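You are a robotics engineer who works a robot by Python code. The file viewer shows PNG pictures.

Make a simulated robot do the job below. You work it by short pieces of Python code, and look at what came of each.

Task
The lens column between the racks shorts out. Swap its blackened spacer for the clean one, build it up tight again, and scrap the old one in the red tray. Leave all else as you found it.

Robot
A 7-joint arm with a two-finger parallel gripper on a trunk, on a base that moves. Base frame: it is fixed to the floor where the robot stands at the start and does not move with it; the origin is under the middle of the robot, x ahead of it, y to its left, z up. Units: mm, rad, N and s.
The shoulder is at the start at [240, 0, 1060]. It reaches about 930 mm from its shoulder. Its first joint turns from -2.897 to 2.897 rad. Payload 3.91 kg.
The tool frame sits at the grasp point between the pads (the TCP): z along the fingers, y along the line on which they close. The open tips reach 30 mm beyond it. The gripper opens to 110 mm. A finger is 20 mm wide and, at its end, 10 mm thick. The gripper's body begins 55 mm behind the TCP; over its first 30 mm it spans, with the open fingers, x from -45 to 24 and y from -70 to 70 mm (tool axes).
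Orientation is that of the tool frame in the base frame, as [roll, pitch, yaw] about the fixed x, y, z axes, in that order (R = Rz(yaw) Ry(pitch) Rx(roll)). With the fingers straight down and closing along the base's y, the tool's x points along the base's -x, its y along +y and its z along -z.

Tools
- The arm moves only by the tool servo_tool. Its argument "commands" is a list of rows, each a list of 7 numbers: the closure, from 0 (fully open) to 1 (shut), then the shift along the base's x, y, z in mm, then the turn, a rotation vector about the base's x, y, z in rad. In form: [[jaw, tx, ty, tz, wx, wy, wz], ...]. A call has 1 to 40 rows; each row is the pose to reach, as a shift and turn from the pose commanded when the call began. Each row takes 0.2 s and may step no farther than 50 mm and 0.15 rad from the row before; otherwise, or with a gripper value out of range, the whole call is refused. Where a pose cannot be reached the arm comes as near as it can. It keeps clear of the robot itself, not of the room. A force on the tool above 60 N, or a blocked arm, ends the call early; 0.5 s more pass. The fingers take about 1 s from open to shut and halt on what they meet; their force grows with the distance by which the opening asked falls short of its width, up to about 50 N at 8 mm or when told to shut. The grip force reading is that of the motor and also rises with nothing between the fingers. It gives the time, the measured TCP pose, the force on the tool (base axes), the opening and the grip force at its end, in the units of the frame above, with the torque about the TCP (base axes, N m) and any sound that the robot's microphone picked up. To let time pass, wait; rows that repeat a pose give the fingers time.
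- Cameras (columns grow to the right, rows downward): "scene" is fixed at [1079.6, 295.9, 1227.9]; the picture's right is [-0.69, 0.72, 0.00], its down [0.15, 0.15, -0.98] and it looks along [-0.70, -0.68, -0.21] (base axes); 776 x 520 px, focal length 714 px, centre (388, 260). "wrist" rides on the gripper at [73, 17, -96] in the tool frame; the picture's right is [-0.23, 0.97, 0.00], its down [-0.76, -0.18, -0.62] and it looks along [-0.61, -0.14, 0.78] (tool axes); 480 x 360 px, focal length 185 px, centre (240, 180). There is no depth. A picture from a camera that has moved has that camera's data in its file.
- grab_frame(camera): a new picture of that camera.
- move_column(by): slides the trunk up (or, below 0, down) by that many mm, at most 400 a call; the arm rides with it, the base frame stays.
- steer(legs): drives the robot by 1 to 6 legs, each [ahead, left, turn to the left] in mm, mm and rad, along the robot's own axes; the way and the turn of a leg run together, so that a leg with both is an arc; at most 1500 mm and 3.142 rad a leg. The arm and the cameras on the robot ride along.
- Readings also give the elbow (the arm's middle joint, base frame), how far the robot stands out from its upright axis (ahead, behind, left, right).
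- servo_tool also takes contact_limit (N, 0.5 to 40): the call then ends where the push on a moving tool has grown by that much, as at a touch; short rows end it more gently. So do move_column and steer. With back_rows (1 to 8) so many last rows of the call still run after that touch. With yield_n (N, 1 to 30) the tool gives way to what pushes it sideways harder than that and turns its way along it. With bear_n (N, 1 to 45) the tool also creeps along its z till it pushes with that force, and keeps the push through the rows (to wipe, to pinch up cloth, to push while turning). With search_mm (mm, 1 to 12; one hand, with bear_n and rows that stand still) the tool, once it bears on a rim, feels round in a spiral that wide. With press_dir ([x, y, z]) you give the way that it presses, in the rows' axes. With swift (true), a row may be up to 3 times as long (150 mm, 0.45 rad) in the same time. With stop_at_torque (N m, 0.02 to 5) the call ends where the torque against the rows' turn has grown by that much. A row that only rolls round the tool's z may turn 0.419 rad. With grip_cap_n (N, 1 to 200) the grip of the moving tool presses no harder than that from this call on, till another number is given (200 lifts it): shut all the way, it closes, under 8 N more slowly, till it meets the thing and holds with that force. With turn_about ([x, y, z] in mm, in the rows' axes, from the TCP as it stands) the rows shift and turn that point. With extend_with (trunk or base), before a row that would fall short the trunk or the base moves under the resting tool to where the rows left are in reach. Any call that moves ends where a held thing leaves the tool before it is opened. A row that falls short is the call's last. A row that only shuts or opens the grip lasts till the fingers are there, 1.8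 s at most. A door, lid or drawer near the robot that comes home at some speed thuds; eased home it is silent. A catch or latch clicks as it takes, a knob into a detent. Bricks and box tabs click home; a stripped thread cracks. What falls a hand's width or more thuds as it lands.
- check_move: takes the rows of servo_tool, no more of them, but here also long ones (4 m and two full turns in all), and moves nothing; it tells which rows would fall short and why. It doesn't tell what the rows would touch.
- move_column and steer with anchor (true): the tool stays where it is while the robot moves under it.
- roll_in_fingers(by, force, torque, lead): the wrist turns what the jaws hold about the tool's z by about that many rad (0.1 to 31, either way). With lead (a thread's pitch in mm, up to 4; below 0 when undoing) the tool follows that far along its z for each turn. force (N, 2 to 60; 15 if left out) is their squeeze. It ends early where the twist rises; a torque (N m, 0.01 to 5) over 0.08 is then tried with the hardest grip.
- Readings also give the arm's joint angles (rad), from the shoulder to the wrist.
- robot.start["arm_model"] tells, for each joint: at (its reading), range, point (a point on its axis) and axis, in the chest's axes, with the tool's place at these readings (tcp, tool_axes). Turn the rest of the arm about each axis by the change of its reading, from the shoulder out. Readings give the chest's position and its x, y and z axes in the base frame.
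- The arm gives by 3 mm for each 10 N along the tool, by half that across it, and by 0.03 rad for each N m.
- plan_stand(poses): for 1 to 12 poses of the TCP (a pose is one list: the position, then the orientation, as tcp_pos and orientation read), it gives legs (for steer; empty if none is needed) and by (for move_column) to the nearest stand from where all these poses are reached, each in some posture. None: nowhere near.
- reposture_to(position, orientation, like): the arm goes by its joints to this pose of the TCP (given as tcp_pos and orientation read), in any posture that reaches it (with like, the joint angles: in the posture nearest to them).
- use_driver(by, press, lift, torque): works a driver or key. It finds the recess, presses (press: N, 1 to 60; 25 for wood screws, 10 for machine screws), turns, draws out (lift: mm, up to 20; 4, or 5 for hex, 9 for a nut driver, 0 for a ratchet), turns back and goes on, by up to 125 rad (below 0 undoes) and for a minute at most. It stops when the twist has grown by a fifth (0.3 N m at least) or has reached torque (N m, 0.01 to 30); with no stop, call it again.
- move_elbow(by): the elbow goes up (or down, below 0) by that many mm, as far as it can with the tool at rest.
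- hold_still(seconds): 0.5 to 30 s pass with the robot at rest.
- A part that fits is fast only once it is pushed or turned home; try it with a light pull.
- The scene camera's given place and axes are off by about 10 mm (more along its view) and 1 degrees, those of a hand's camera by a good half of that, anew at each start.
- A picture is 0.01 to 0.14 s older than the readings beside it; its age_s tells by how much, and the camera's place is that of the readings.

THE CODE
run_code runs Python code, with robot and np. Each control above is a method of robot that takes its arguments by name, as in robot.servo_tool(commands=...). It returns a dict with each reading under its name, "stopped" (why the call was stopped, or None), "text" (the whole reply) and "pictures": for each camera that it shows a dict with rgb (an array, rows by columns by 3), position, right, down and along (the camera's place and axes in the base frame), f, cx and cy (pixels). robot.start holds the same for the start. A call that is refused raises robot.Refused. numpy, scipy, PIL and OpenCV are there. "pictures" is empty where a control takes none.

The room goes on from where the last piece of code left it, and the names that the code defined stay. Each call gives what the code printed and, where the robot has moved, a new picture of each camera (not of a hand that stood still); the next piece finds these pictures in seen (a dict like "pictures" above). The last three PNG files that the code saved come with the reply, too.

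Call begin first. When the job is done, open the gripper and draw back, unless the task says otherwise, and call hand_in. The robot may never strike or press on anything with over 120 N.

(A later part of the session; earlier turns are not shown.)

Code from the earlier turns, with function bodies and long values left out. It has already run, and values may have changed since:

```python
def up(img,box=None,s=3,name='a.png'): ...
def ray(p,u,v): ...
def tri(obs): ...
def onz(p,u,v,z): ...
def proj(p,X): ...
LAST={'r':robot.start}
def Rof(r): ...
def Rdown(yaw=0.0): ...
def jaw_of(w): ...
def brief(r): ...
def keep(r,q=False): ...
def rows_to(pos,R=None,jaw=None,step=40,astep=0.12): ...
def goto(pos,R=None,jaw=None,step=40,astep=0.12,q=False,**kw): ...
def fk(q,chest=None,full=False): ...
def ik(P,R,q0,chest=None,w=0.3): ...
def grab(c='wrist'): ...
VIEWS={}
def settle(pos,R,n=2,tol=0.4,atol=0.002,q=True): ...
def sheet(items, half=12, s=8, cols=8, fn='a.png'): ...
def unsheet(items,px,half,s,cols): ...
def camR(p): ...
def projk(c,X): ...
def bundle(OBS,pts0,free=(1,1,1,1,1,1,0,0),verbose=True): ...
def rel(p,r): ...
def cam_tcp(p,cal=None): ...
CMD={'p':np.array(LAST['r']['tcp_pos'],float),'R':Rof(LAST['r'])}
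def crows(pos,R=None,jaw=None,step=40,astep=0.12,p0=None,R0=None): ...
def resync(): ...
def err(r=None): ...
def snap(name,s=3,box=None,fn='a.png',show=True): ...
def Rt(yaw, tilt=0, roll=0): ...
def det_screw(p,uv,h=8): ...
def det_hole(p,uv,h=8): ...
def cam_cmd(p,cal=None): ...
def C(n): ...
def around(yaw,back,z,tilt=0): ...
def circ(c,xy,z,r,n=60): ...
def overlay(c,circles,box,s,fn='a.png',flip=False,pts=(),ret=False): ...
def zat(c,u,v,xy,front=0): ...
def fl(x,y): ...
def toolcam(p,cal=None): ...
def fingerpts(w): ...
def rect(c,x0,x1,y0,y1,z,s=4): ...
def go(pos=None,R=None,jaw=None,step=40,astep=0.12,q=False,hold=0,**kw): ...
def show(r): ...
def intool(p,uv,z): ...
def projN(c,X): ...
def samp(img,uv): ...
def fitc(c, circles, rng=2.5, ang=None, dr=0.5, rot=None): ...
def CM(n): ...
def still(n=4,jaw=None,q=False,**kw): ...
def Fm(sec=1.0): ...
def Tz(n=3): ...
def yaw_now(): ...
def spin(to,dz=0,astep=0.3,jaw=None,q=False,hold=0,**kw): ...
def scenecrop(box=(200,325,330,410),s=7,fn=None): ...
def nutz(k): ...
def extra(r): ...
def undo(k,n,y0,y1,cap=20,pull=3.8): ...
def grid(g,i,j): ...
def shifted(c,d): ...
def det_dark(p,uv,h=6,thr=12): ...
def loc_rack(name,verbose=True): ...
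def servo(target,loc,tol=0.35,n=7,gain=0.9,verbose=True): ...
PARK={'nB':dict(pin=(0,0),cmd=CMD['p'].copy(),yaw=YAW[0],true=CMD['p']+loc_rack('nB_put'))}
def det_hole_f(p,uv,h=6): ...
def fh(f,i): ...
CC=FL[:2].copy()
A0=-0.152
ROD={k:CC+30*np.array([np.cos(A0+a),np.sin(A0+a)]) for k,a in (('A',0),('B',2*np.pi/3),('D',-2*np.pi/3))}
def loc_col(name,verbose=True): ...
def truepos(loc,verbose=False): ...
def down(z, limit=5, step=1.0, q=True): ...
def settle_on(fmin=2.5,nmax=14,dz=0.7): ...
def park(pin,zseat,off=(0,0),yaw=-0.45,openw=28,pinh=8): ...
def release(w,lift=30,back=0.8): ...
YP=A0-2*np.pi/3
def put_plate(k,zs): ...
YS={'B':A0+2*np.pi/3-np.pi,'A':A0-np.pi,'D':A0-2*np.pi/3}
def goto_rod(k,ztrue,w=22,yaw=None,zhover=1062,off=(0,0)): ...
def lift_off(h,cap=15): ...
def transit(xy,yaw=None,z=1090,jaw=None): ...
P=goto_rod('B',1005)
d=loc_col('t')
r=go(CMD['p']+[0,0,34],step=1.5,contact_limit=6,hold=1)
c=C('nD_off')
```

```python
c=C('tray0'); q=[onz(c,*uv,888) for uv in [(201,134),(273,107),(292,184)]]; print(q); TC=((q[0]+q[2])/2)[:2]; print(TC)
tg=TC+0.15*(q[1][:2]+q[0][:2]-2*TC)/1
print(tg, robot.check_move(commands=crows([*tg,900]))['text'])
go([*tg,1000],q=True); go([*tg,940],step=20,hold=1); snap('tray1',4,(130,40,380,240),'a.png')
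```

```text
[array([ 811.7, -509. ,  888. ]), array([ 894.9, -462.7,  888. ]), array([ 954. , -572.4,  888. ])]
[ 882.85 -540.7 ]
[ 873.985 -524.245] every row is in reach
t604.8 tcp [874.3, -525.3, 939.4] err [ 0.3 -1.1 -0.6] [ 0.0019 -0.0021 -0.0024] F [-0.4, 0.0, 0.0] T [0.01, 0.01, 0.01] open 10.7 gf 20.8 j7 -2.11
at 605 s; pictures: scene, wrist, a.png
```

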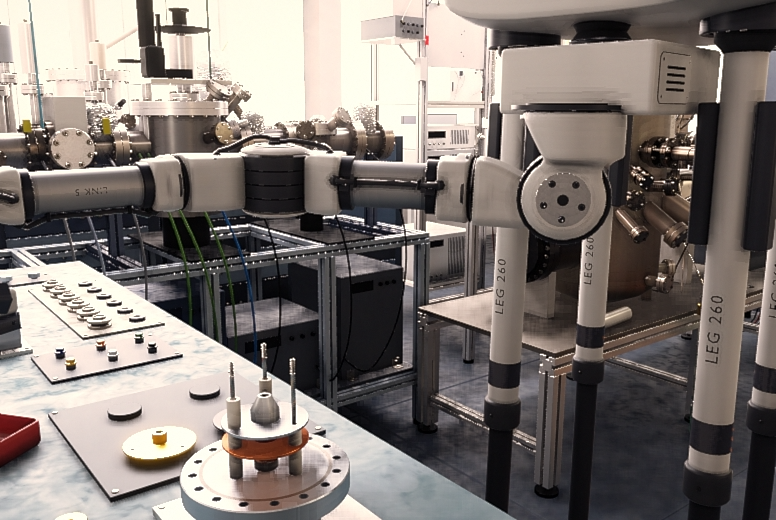

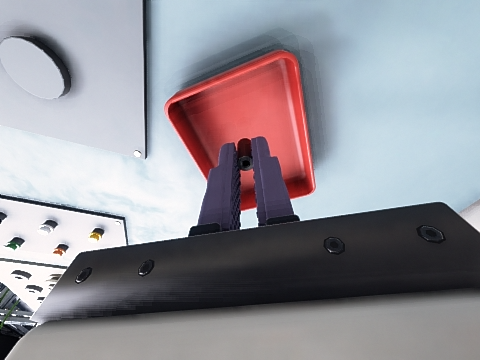

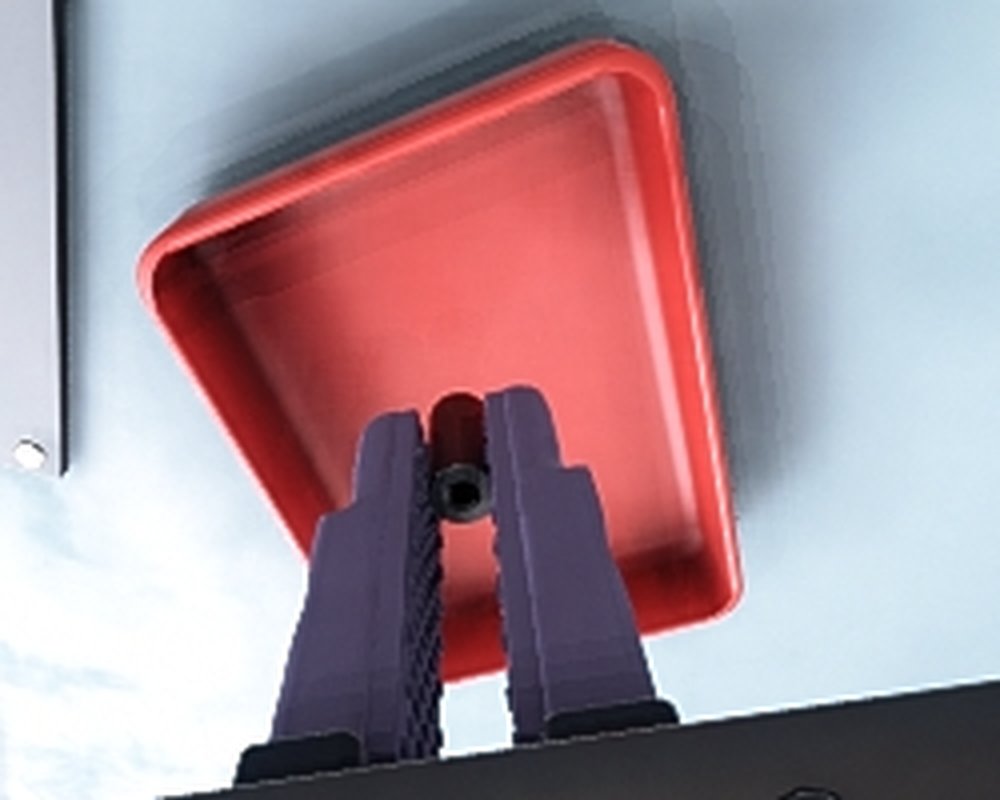

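```python
go([*tg,915],step=8,contact_limit=4,q=True)
r=down(892,limit=3,q=False); r=settle_on(1.0,6); show(r)
release(24,45,back=0.5); snap('tray2',4,(130,40,380,240),'a.png')
```

```text
t609.5 tcp [875.4, -524.5, 904.1] err [ 1.4 -0.3 -0.1] [ 0.0019 -0.0021 -0.0024] F [0.0, 0.5, 0.6] T [0.03, 0.0, 0.0] open 10.7 gf 21.4 j7 -2.112
    > stopped in row 14: the force on the tool changed by as much as was asked; the commanded pose now lies on the row's line, as far along as the tool got
t610.9 tcp [875.4, -524.4, 904.0] err [ 1.4 -0.2  1.2] [ 0.     -0.0028 -0.0024] F [0.21, -0.32, 1.66] T [-0.03, 0.02, 0.01] open 10.7 gf 20.4 j7 -2.112
t614.0 tcp [874.1, -524.9, 947.0] err [ 0.1 -0.7 -1.3] [ 0.0007 -0.0046 -0.0024] F [-0.5, 0.4, 0.1] T [-0.02, 0.01, -0.01] open 23.6 gf 0.0 j7 -2.105
at 614 s; pictures: scene, wrist, a.png
```

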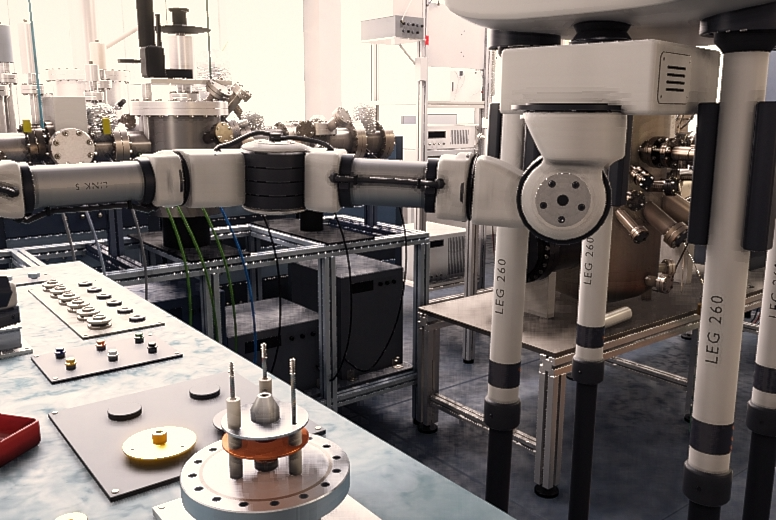

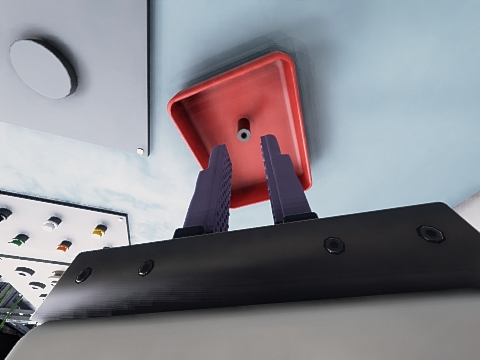

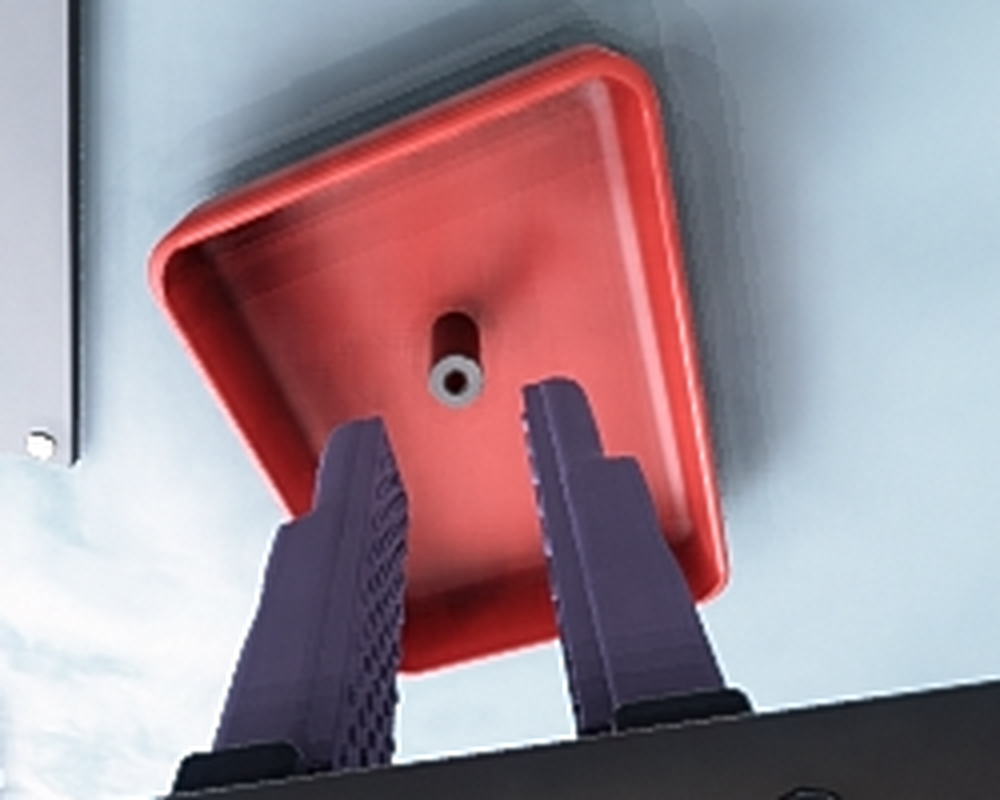

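```python
def goto_part(xy,ztop,r_out,ztrue,yaw,w,loc=loc_rack,r_in=2.5):
    xy=np.array(xy,float)
    transit(xy,yaw,jaw=jaw_of(w)); go([*xy,ztrue+40],q=True); go([*xy,ztop+30+6],step=8,hold=1,q=True)
    def see():
        snap('t',show=False); d=loc('t',False); c=shifted(CM('t'),d)
        o=fitc(c,[(xy,ztop,r_out),(xy,ztop,r_in)],rng=3.5)
        P=CMD['p']+d; print('  part at',(xy+o).round(2),'hand',P.round(2)); return xy+o,P,c
    X,P,c=see(); go(CMD['p']+[*(X-P[:2]),ztrue+3-P[2]],step=4,hold=1,q=True,contact_limit=5)
    X,P,c=see(); go(CMD['p']+[*(0.7*(X-P[:2])),ztrue-P[2]],step=3,hold=1,q=True,contact_limit=5)
    for i in range(4):
        X,P,c=see(); e=X-P[:2]
        if np.linalg.norm(e)<0.4 or i==3: break
        go(CMD['p']+[*(0.7*e),0],hold=1,q=True)
    overlay(c,[(X,ztop,r_out),(X,ztop,r_in)],(200,110,300,210),8)
    return X,P
X,P=goto_part([762.7,118.3],891.5,6,904.5,-1.2,22)
```

```text
part at [762.65 118.4 ] hand [762.41 118.77 926.34]
  part at [762.9  118.45] hand [761.96 119.19 908.35]
  part at [762.95 118.35] hand [763.28 117.77 904.93]
  part at [762.75 118.45] hand [762.97 118.02 904.5 ]
  part at [762.8 118.4] hand [763.12 118.08 904.71]
  part at [762.8 118.4] hand [763.1  119.45 904.49]
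at 627 s; pictures: scene, wrist, a.png
```

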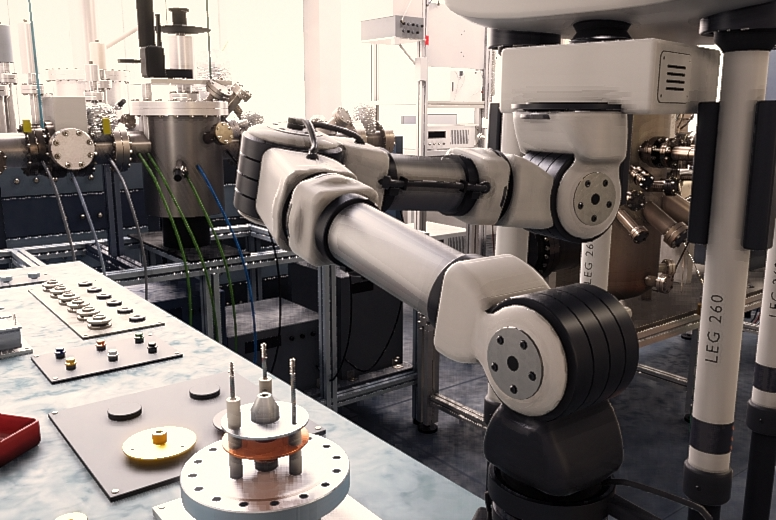

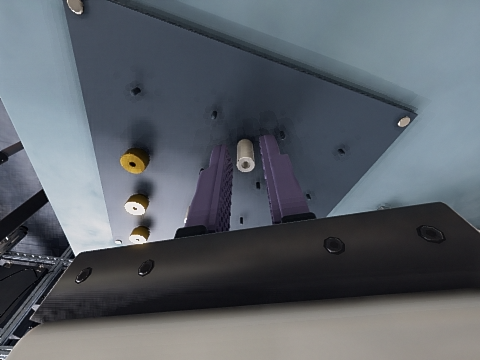

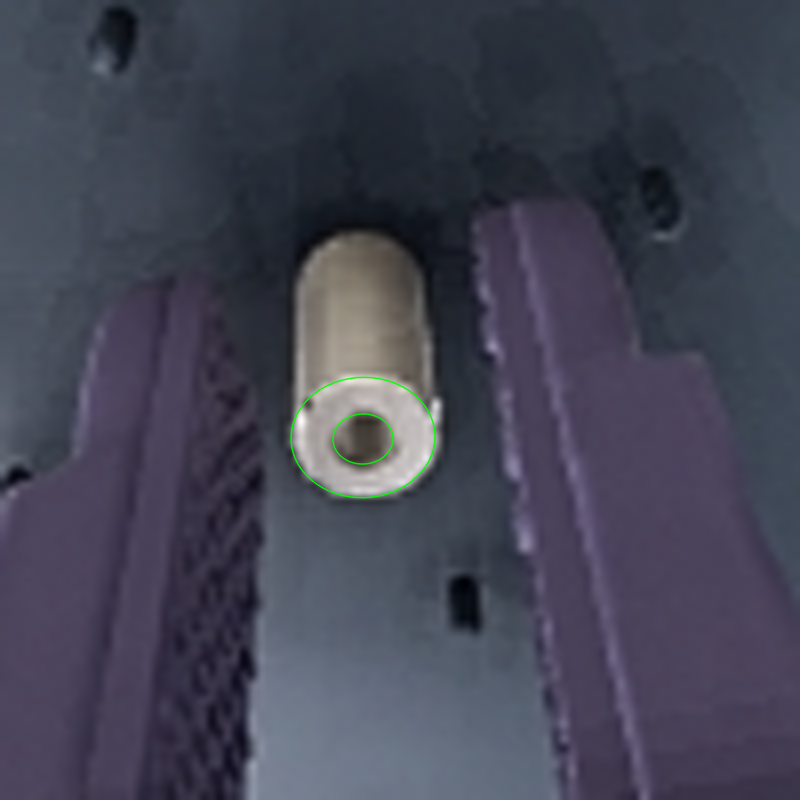

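```python
def inhand(name,ztool,r_out,r_in=2.5,fn=None):
    p=snap(name,show=False); tc=toolcam(p)
    o=fitc(tc,[((0,0),ztool,r_out),((0,0),ztool,r_in)],rng=3)
    if fn: overlay(tc,[(o,ztool,r_out),(o,ztool,r_in)],(200,110,300,210),8,fn=fn)
    return o
def pick_up(ztop,r_out,cap=15,h=14,name='held'):
    still(5,1.0,grip_cap_n=cap); w=LAST['r']['opening']
    P=truepos(loc_rack,True); zt=P[2]-ztop; o1=inhand('t',zt,r_out)
    r=go(CMD['p']+[0,0,h],step=1.5,contact_limit=6,hold=1); assert not r['stopped'] and abs(r['opening']-w)<1
    go(CMD['p']+[0,0,25],step=8,q=True)
    o=inhand(name,zt,r_out,fn='b.png'); print('top at tool z',zt.round(1),'offset',o1,o)
    return zt,o
zt,off=pick_up(891.5,6)
tg=ROD['B']-Rt(YS['B']).apply([*off,0])[:2]; zb=zt+26
transit(tg,YS['B'],z=1100); go([*tg,1025+zb+10],step=8,hold=1)
snap('t',show=False); d=loc_col('t'); print(CMD['p']+d,tg)
overlay(shifted(CM('t'),d),[(ROD['B'],1025,2),(ROD['B'],965.3,2)],(200,100,300,200),8,pts=[[*ROD[k],1025] for k in 'ABD'])
```

```text
t628.8 tcp [764.0, 118.4, 904.0] err [ 1.   0.1 -0.8] [ 0.0028 -0.0017 -0.0024] F [-0.03, -0.1, -0.02] T [-0.04, 0.03, -0.01] open 10.6 gf 20.7 j7 -0.536
true-cmd [ 0.17  0.99 -0.04] n 9 rms 1.48
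t631.2 tcp [765.0, 118.5, 917.3] err [ 2.   0.2 -1.5] [ 0.0021  0.0002 -0.0024] F [-0.1, 0.3, 0.0] T [-0.01, -0.02, -0.01] open 10.6 gf 20.3 j7 -0.541
top at tool z 13.3 offset [-1.5  -0.85] [-1.4 -0.5]
t636.9 tcp [720.6, -157.5, 1073.4] err [-0.5  0.6 -0.9] [-0.0009 -0.0031 -0.0034] F [0.4, -0.4, -1.1] T [0.03, 0.0, -0.02] open 10.6 gf 21.0 j7 -0.956
true-cmd [ 0.7  -0.28 -1.58] n 11 rms 0.23 reading [-0.5  0.6 -0.9]
[ 721.79694819 -158.41303905 1072.69063082] [ 721.09599376 -158.13620149]
at 637 s; pictures: scene, wrist, b.png, a.png
```

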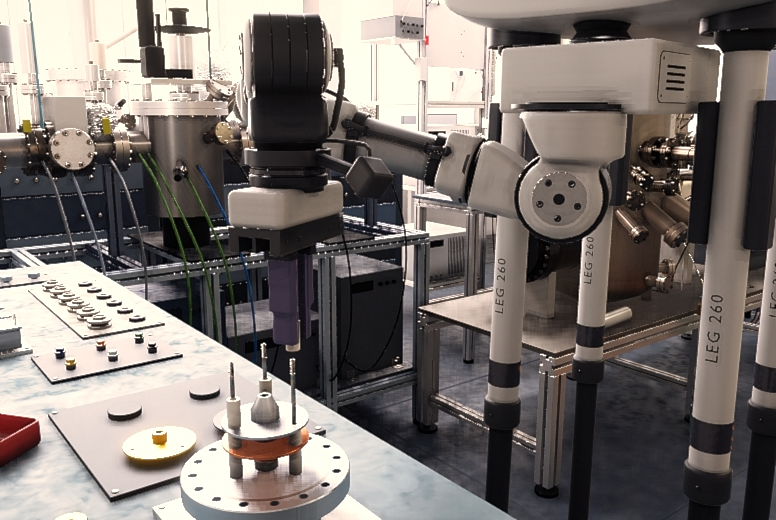

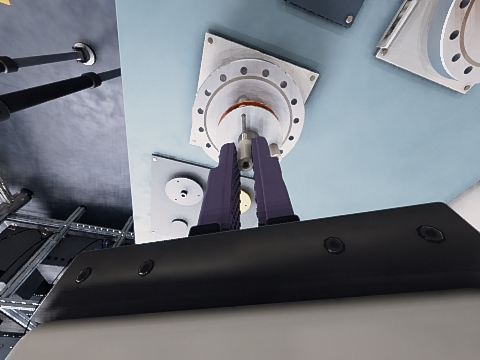

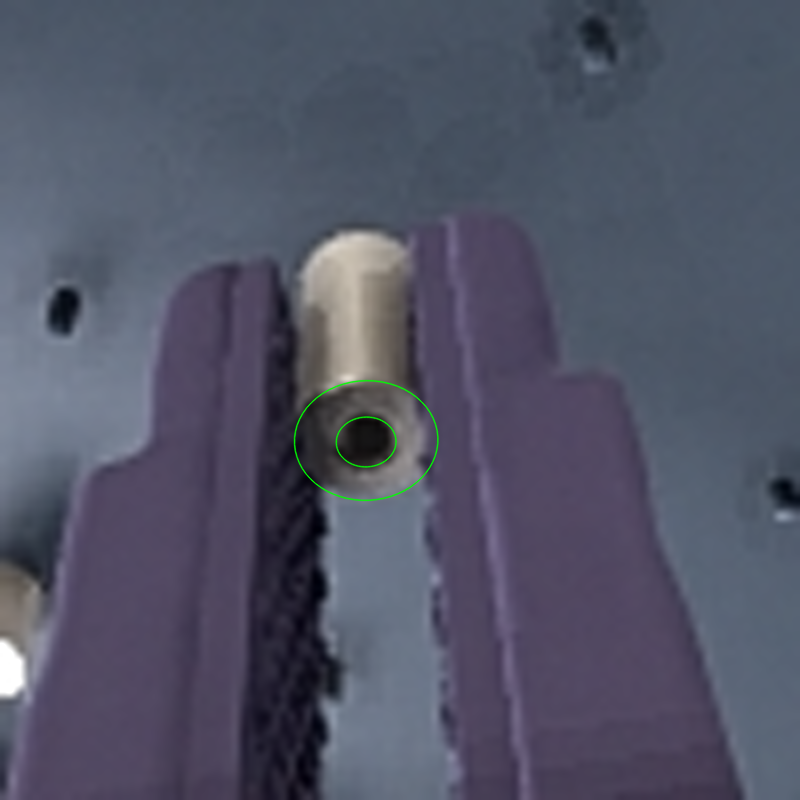

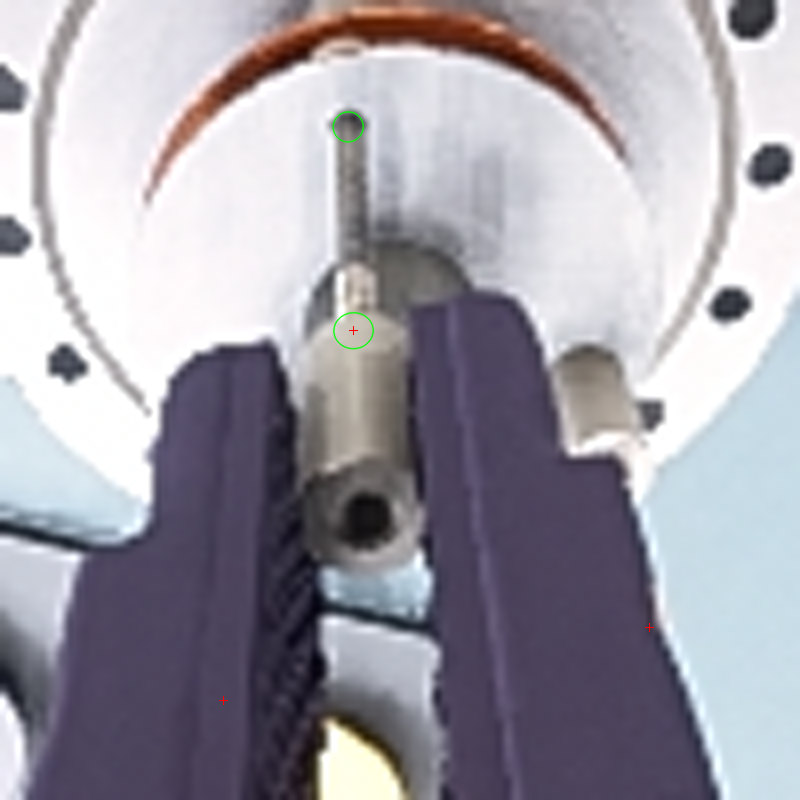

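```python
def thread_on(tg,ztouch,depth=8,limit=5,tries=3):
    for att in range(tries):
        P=truepos(loc_col); go(CMD['p']+[*(0.8*(tg-P[:2])),ztouch+2.5-P[2]],step=3,hold=1,q=True)
        servo(tg,loc_col,tol=0.35,n=6,gain=0.6)
        P=truepos(loc_col); r=down(CMD['p'][2]-(P[2]-ztouch)-depth,limit=limit,q=False)
        P=truepos(loc_col); print('at',P.round(2),'depth',(ztouch-P[2]).round(1),'xy err',(P[:2]-tg).round(2))
        if ztouch-P[2]>depth-3.5: return P
        go(CMD['p']+[0,0,6],q=True,hold=1)
    raise RuntimeError('not on')
P=thread_on(tg,1025+zb)
scenecrop((200,305,330,440),fn='a.png');
```

```text
e [ 0.09 -0.48] d [ 0.47  0.26 -0.43]
  e [0.13 0.96] d [ 0.38 -0.89 -0.56]
  e [-0.59  0.09] d [ 1.02 -0.6  -1.58]
  e [0.71 0.1 ] d [ 0.08 -0.66 -0.78]
  e [ 0.15 -0.61] d [ 0.21 -0.01 -0.62]
  e [-0.64  0.25] d [ 0.91 -0.5  -0.71]
t643.1 tcp [720.6, -158.2, 1062.4] err [ 0.2 -0.5 -1.3] [-0.0002 -0.005  -0.0034] F [0.6, -0.2, 0.3] T [0.0, -0.02, -0.02] open 10.6 gf 20.5 j7 -0.953
    > stopped in row 10: the force on the tool changed by as much as was asked; the commanded pose now lies on the row's line, as far along as the tool got
at [ 720.86 -158.8  1062.65] depth 1.6 xy err [-0.23 -0.67]
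  e [0.29 0.62] d [ 0.22 -0.45 -0.33]
  e [-0.39  0.07] d [ 0.72 -0.28 -1.44]
  e [-0.56  0.07] d [ 1.13 -0.32 -1.35]
  e [-0.    0.69] d [ 0.91 -0.98 -1.53]
  e [0.99 0.06] d [-0.08 -0.77 -1.35]
  e [-0.51  0.07] d [ 0.82 -0.81 -1.34]
t649.3 tcp [720.8, -158.6, 1062.4] err [ 0.3 -1.2 -0.6] [-0.0002 -0.005  -0.0034] F [0.2, -0.4, 1.3] T [-0.05, -0.04, -0.01] open 10.6 gf 21.0 j7 -0.953
    > stopped in row 9: the force on the tool changed by as much as was asked; the commanded pose now lies on the row's line, as far along as the tool got
at [ 721.55 -158.54 1062.52] depth 1.7 xy err [ 0.45 -0.41]
  e [ 0.29 -0.26] d [ 0.09 -0.28 -0.12]
  e [-0.18  0.27] d [ 0.39 -0.65 -1.  ]
t653.5 tcp [722.1, -159.6, 1056.0] err [ 1.2 -1.8 -1.3] [-0.0002 -0.005  -0.0034] F [0.5, 0.0, 0.9] T [-0.03, -0.01, 0.0] open 10.6 gf 21.0 j7 -0.953
at [ 721.61 -159.08 1056.45] depth 7.8 xy err [ 0.51 -0.94]
at 654 s; pictures: scene, wrist, a.png
```

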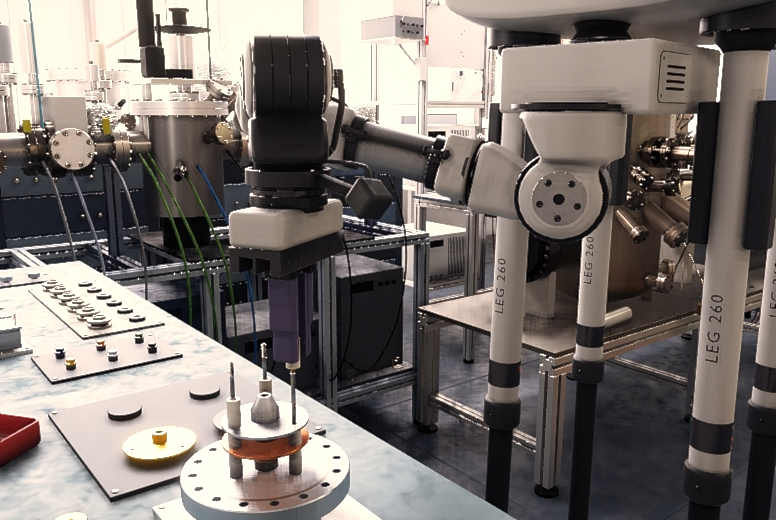

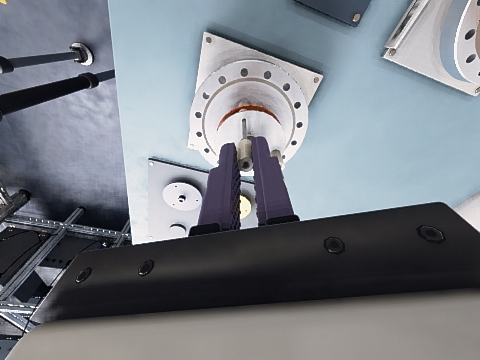

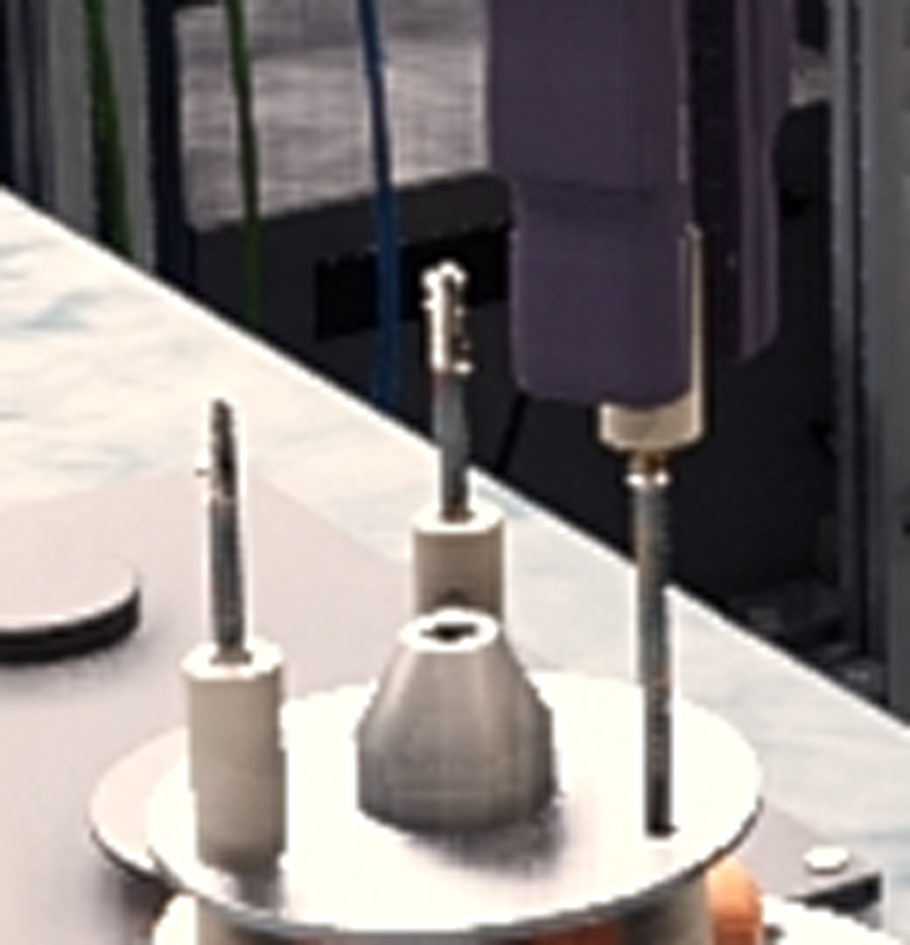

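```python
def slide_to(zseat,limit=7,step=1.5):
    for i in range(8):
        P=truepos(loc_col); rem=P[2]-zseat
        if rem<2.5: break
        r=down(CMD['p'][2]-min(rem-1,26),limit=limit,step=step,q=False)
        if r['stopped']: 
            P=truepos(loc_col); print('stopped at',P.round(1))
            if P[2]-zseat>2.5: return P
    r=settle_on(2.5,8); show(r); P=truepos(loc_col); print('seated at',P.round(2),'expected',round(zseat,1)); return P
P=slide_to(965.3+zb)
scenecrop((200,305,330,440),fn='a.png');
```

```text
t657.5 tcp [721.1, -160.0, 1031.2] err [ 0.2 -2.2 -0.1] [-0.0028 -0.0039 -0.0054] F [1.5, -4.2, 0.6] T [-0.09, 0.0, -0.02] open 10.6 gf 21.1 j7 -0.942
t661.3 tcp [721.7, -158.8, 1004.4] err [ 0.8 -1.  -0.9] [-0.0002 -0.005  -0.0054] F [1.2, -2.3, 0.6] T [-0.02, -0.01, -0.03] open 10.6 gf 20.8 j7 -0.937
t664.1 tcp [722.1, -159.5, 1003.0] err [ 1.2 -1.7  0.5] [-0.0002 -0.005  -0.0054] F [2.32, -2.5, 3.29] T [-0.06, -0.07, -0.02] open 10.6 gf 21.2 j7 -0.937
seated at [ 721.28 -159.06 1003.54] expected 1004.6
at 664 s; pictures: scene, wrist, a.png
```

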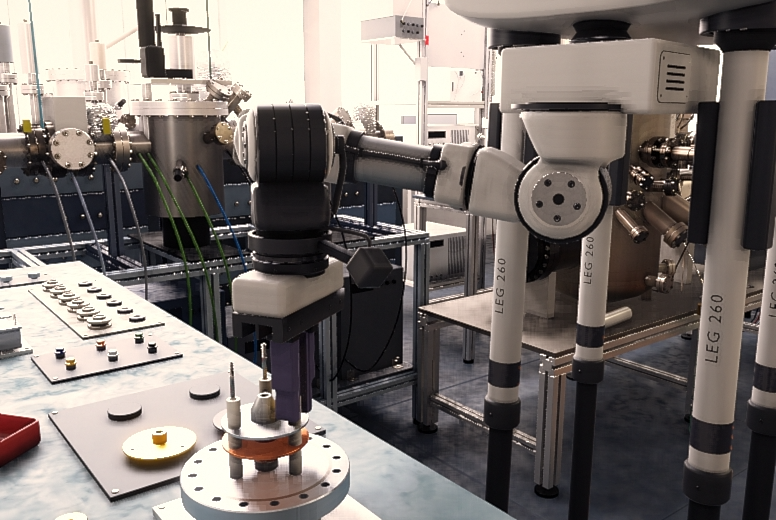

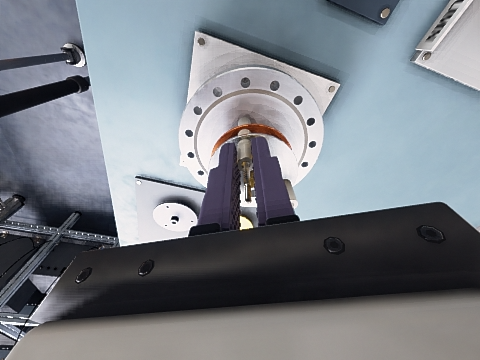

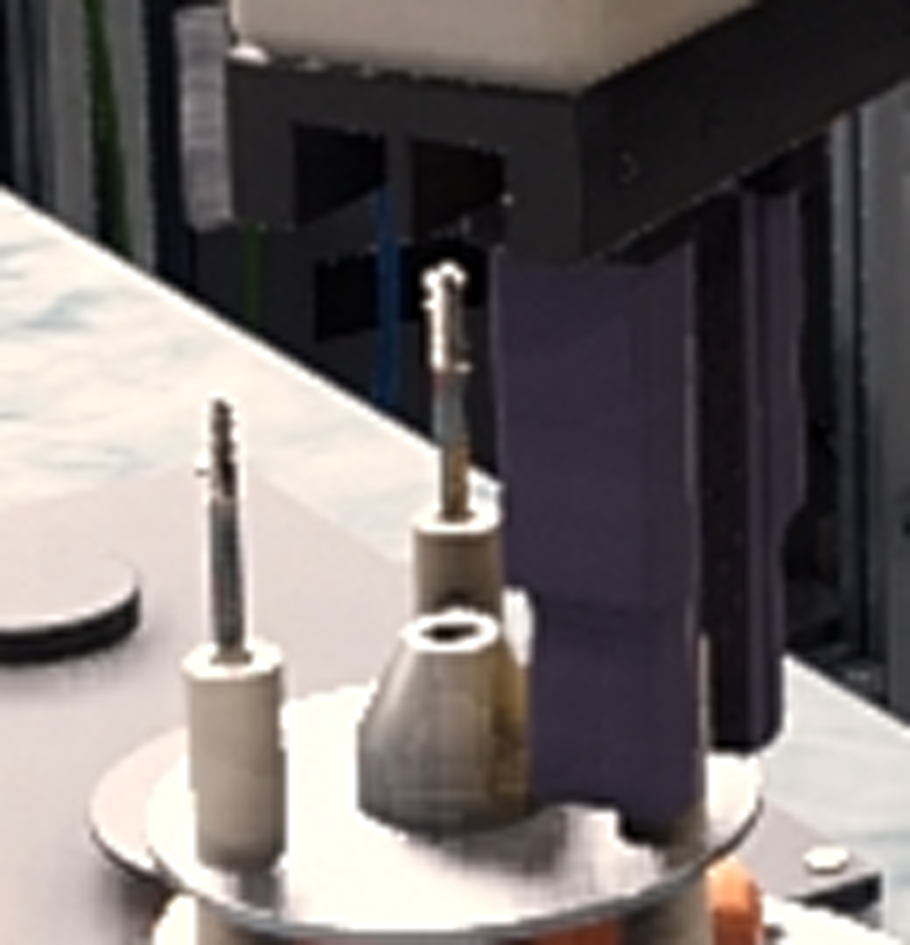

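```python
release(22,64); scenecrop((200,325,330,440),fn='c.png')
def plate_holes(c,centre,ztop,yaw0,verbose=False):
    # holes found as dark blobs near their predicted places; gives centre, turn
    ob=[]
    for a in (0,2*np.pi/3,-2*np.pi/3):
        X=np.array([*(centre+30*np.array([np.cos(A0+yaw0+a),np.sin(A0+yaw0+a)])),ztop])
        o=fitc(c,[(X[:2],ztop,2.7)],rng=2.5); ob.append((X[:2]-centre,X[:2]+o))
    return ob
def goto_plate(key,k,hubh,hubr,hubi,w):
    zp=PARK[key]['ped'][2]; ztop=zp-(PARK[key]['true'][2]-{'gold':993.3,'top':1011.3}[key])
    xy=PARK[key]['ped'][:2]
    transit(xy,YP,jaw=jaw_of(w)); go([*xy,zp+40],q=True); go([*xy,zp+14],step=8,hold=1,q=True)
    def see():
        snap('t',show=False); p=VIEWS['t']; dz=p['tcp'][2]-p['cp'][2]; c=shifted(CM('t'),np.array([0,0,dz]))
        o=fitc(c,[(xy,ztop+hubh,hubr),(xy,ztop+hubh,hubi)],rng=3.5); print('  hub-cmd',(xy+o-CMD['p'][:2]).round(2),'z',p['tcp'][2]); return xy+o,c,dz
    X,c,dz=see(); go([*X,zp+4-dz],step=4,hold=1,q=True,contact_limit=5)
    X,c,dz2=see(); go([*(CMD['p'][:2]+0.7*(X-CMD['p'][:2])),zp-0.3-(dz+dz2)/2],step=2,hold=1,q=True,contact_limit=5)
    return ztop
ztop=goto_plate('gold',2,12,8,3.6,26); print(ztop)
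p=snap('t',show=False)
def holes_in_tool(name,zt):
    tc=toolcam(VIEWS[name]); out=[]
    for xy in ((15,25.98),(15,-25.98),(-30,0)):
        o=fitc(tc,[(xy,zt,2.7)],rng=2.5); out.append(np.array(xy)+o)
    return np.array(out)
for n in ('gold_put','t'):
    tc=toolcam(VIEWS[n]); print(n,'hub',fitc(tc,[((0,0),21.2,8),((0,0),21.2,3.6)],rng=3),'holes',holes_in_tool(n,33.2).round(2).tolist())
H=holes_in_tool('t',33.2)
overlay(toolcam(p),[(h,33.2,2.7) for h in H],(180,80,320,220),7)
```

```text
t668.7 tcp [721.3, -158.5, 1066.0] err [ 0.4 -0.7 -1.3] [-0.0009 -0.0031 -0.0034] F [-0.2, -0.3, 0.2] T [0.02, 0.03, 0.02] open 22.4 gf 0.0 j7 -0.955
  hub-cmd [-2.55  2.4 ] z 921.2
  hub-cmd [-0.75 -0.4 ] z 914.1
875.9616258287434
gold_put hub [-0.1 -0.3] holes [[14.8, 25.68], [14.75, -26.23], [-30.3, -0.3]]
t hub [-0.35  0.8 ] holes [[14.55, 26.73], [14.7, -25.28], [-29.35, 0.75]]
at 677 s; pictures: scene, wrist, c.png, a.png
```

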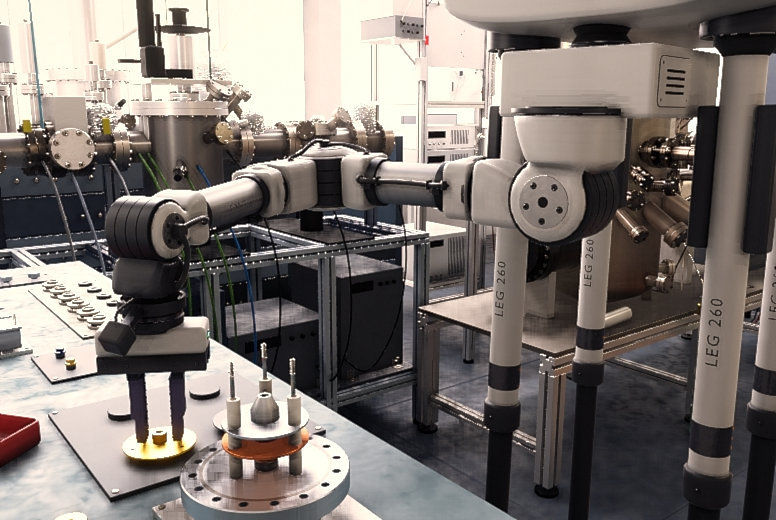

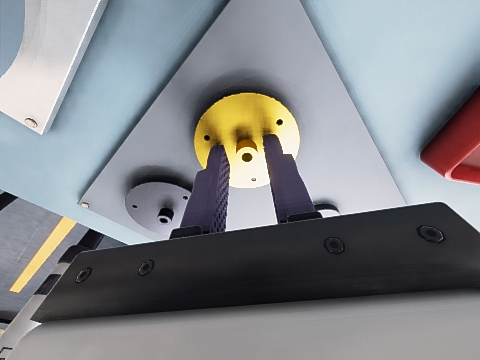

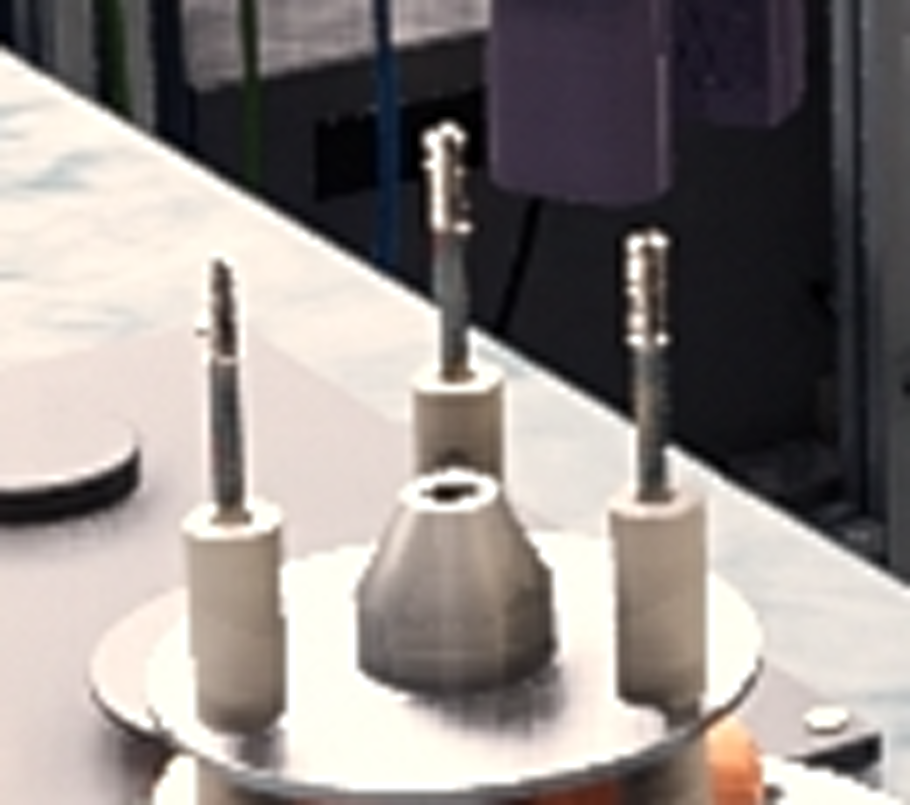

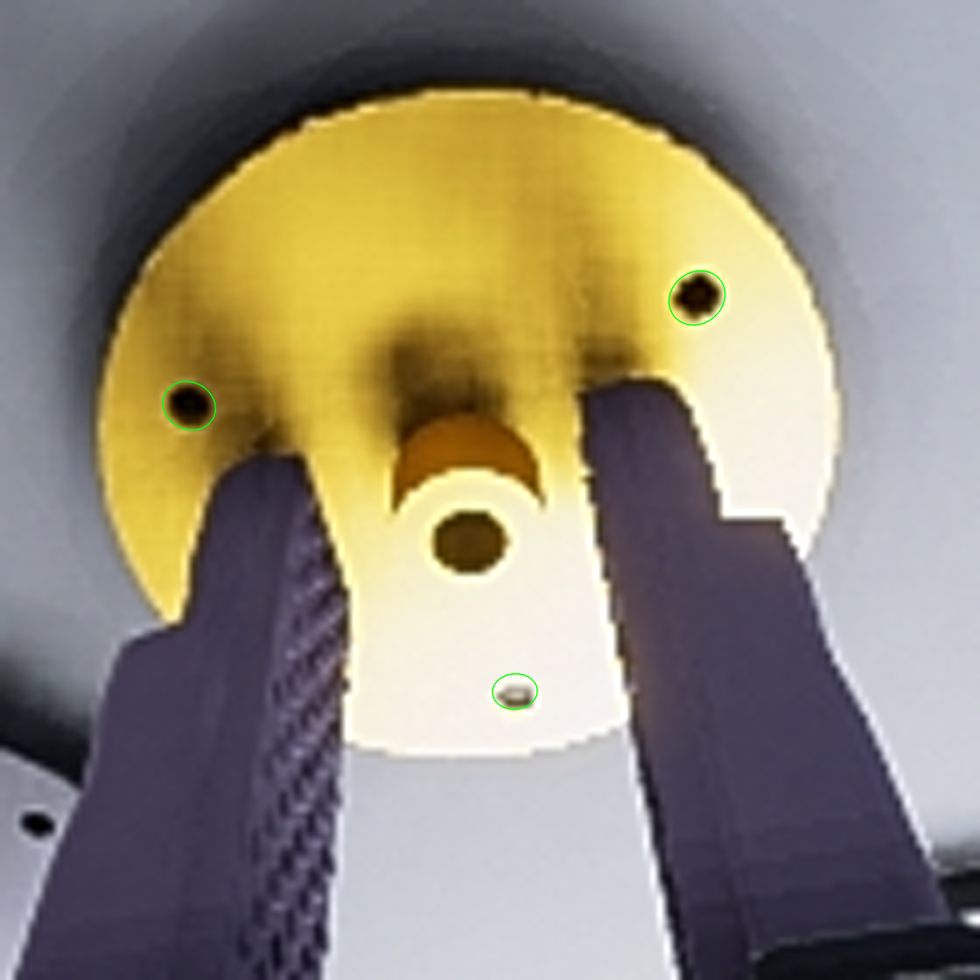

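```python
def centre_hub(zh,r1,r2,ref,n=6,tol=0.35):
    for i in range(n):
        snap('t',show=False); o=fitc(toolcam(VIEWS['t']),[((0,0),zh,r1),((0,0),zh,r2)],rng=3)-ref; print('  o',o.round(2))
        if np.linalg.norm(o)<tol: break
        go(CMD['p']+0.6*CMD['R'].apply([*o,0]),hold=1,q=True)
def holes_in_tool(name,zt,r=2.45):
    tc=toolcam(VIEWS[name]); out=[]
    for xy in ((15,25.98),(15,-25.98),(-30,0)):
        o=fitc(tc,[(xy,zt,r)],rng=2.5); out.append(np.array(xy)+o)
    return np.array(out)
def hole_pose(H):
    ang=-np.arctan2(H[0,0]-H[1,0],H[0,1]-H[1,1]); mid=(H[0]+H[1])/2
    return (mid-15*np.array([np.cos(ang),np.sin(ang)])).round(2),round(ang,4),round(np.linalg.norm(H[0]-H[1]),2)
centre_hub(21.2,8,3.6,np.array([-0.1,-0.3]))
still(5,1.0,grip_cap_n=25)
r=go(CMD['p']+[0,0,6],step=1.5,hold=1,contact_limit=6)
snap('gold_h',show=False)
for n in ('gold_put','gold_h'):
    H=holes_in_tool(n,33.2); print(n,H.round(2).tolist(),hole_pose(H),fitc(toolcam(VIEWS[n]),[((0,0),21.2,8),((0,0),21.2,3.6)],rng=3))
overlay(toolcam(VIEWS['gold_h']),[(h,33.2,2.45) for h in H],(180,80,320,220),7)
```

```text
o [-0.25  1.1 ]
  o [-0.8  0. ]
  o [0.25 1.1 ]
  o [0.5  0.15]
  o [0.45 0.15]
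  o [-0.55  0.05]
t681.9 tcp [729.1, -382.1, 909.3] err [-2.1 -0.7 -0.9] [-0.0047  0.0005  0.0018] F [0.04, 0.02, -0.03] T [0.01, 0.03, 0.0] open 15.2 gf 24.2 j7 -0.504
t683.1 tcp [733.2, -382.9, 914.2] err [ 2.  -1.5 -2. ] [-0.0047  0.0005  0.0018] F [-1.0, -0.5, -1.9] T [0.02, 0.02, 0.03] open 15.2 gf 24.5 j7 -0.504
gold_put [[14.8, 25.68], [14.75, -26.23], [-30.25, -0.25]] (array([-0.22, -0.26]), np.float64(-0.001), np.float64(51.91)) [-0.1 -0.3]
gold_h [[16.0, 25.73], [15.9, -26.38], [-28.9, -0.3]] (array([ 0.95, -0.3 ]), np.float64(-0.0019), np.float64(52.11)) [ 1.  -0.3]
at 683 s; pictures: scene, wrist, a.png
```

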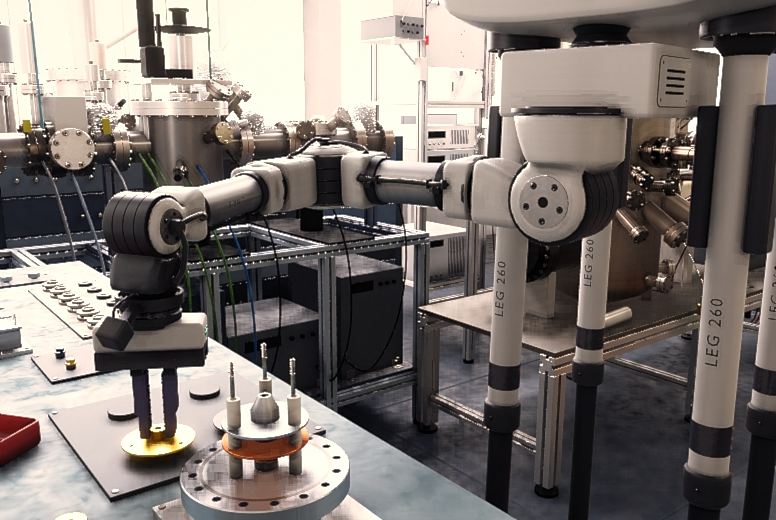

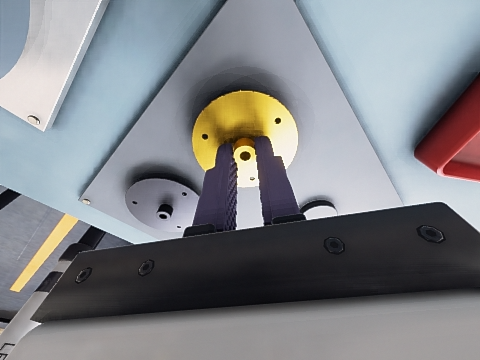

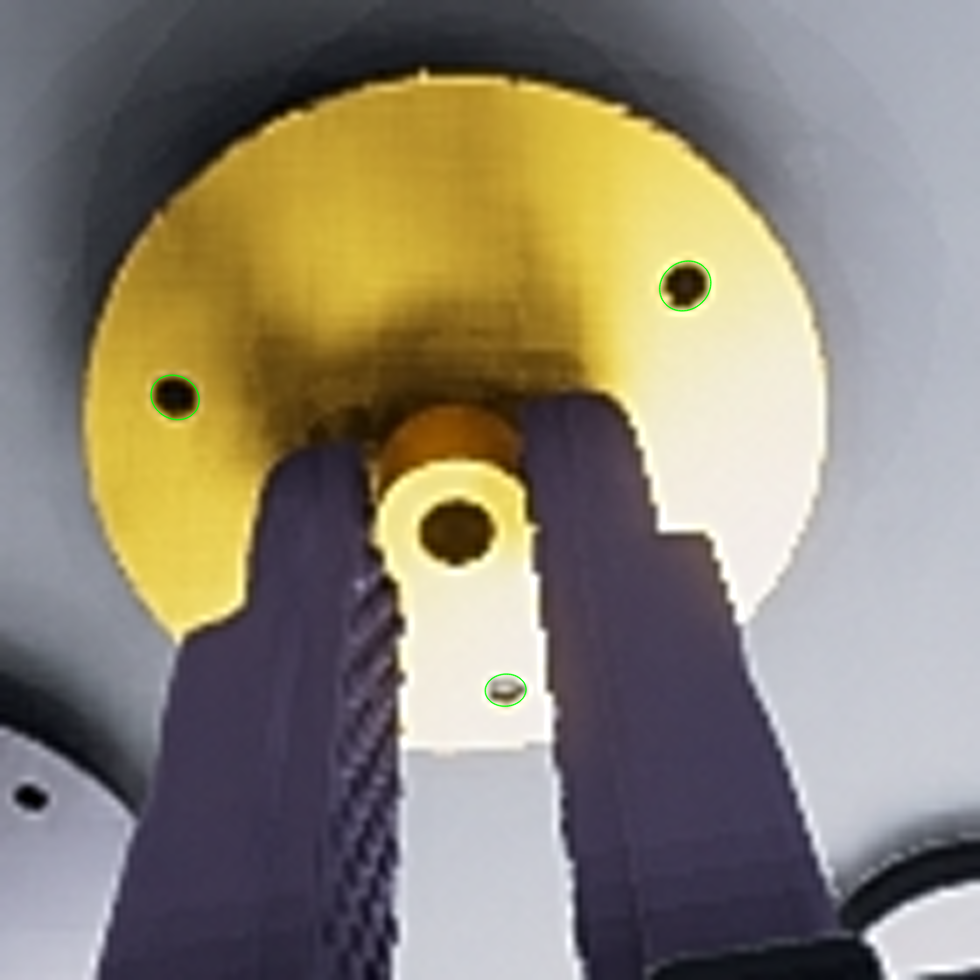

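```python
off=np.array([1.1,-0.3]); tg=CC-Rt(YP).apply([*off,0])[:2]; zb=34.9
go(CMD['p']+[0,0,30],step=10,q=True); transit(tg,None,z=1095); go([*tg,1072],step=8,hold=1)
P=truepos(loc_col,True); go(CMD['p']+[*(0.8*(tg-P[:2])),1025+zb+2.5-P[2]],step=3,hold=1,q=True)
servo(tg,loc_col,tol=0.3,n=7,gain=0.6)
P=truepos(loc_col,True); print(P,tg)
up(VIEWS['t']['rgb'],(180,80,320,220),7,'b.png'); scenecrop((200,305,330,410),fn='a.png');
```

```text
t688.1 tcp [733.2, -188.4, 1070.7] err [ 1.6  0.2 -1.3] [-0.0047  0.0005  0.0018] F [-0.8, 0.2, -1.2] T [-0.03, 0.01, 0.01] open 15.2 gf 24.0 j7 -0.042
true-cmd [ 0.47 -1.21 -2.78] n 7 rms 0.25 reading [ 1.6  0.2 -1.3]
  e [-0.72  1.11] d [ 1.09 -2.07 -1.23]
  e [-0.19  0.38] d [ 0.99 -2.01 -1.81]
  e [ 0.46 -0.31] d [ 0.46 -1.55 -1.08]
  e [ 0.51 -0.35] d [ 0.14 -1.32 -1.02]
  e [-0.27  0.43] d [ 0.61 -1.89 -1.85]
  e [-0.94 -0.38] d [ 1.44 -1.34 -1.86]
  e [ 0.29 -0.42] d [ 0.77 -1.07 -1.67]
true-cmd [ 0.63 -0.83 -1.76] n 7 rms 0.22 reading [ 0.9 -0.6 -1.5]
[ 731.3217444  -188.2116733  1063.42532983] [ 731.57783272 -188.62061716]
at 693 s; pictures: scene, wrist, b.png, a.png
```

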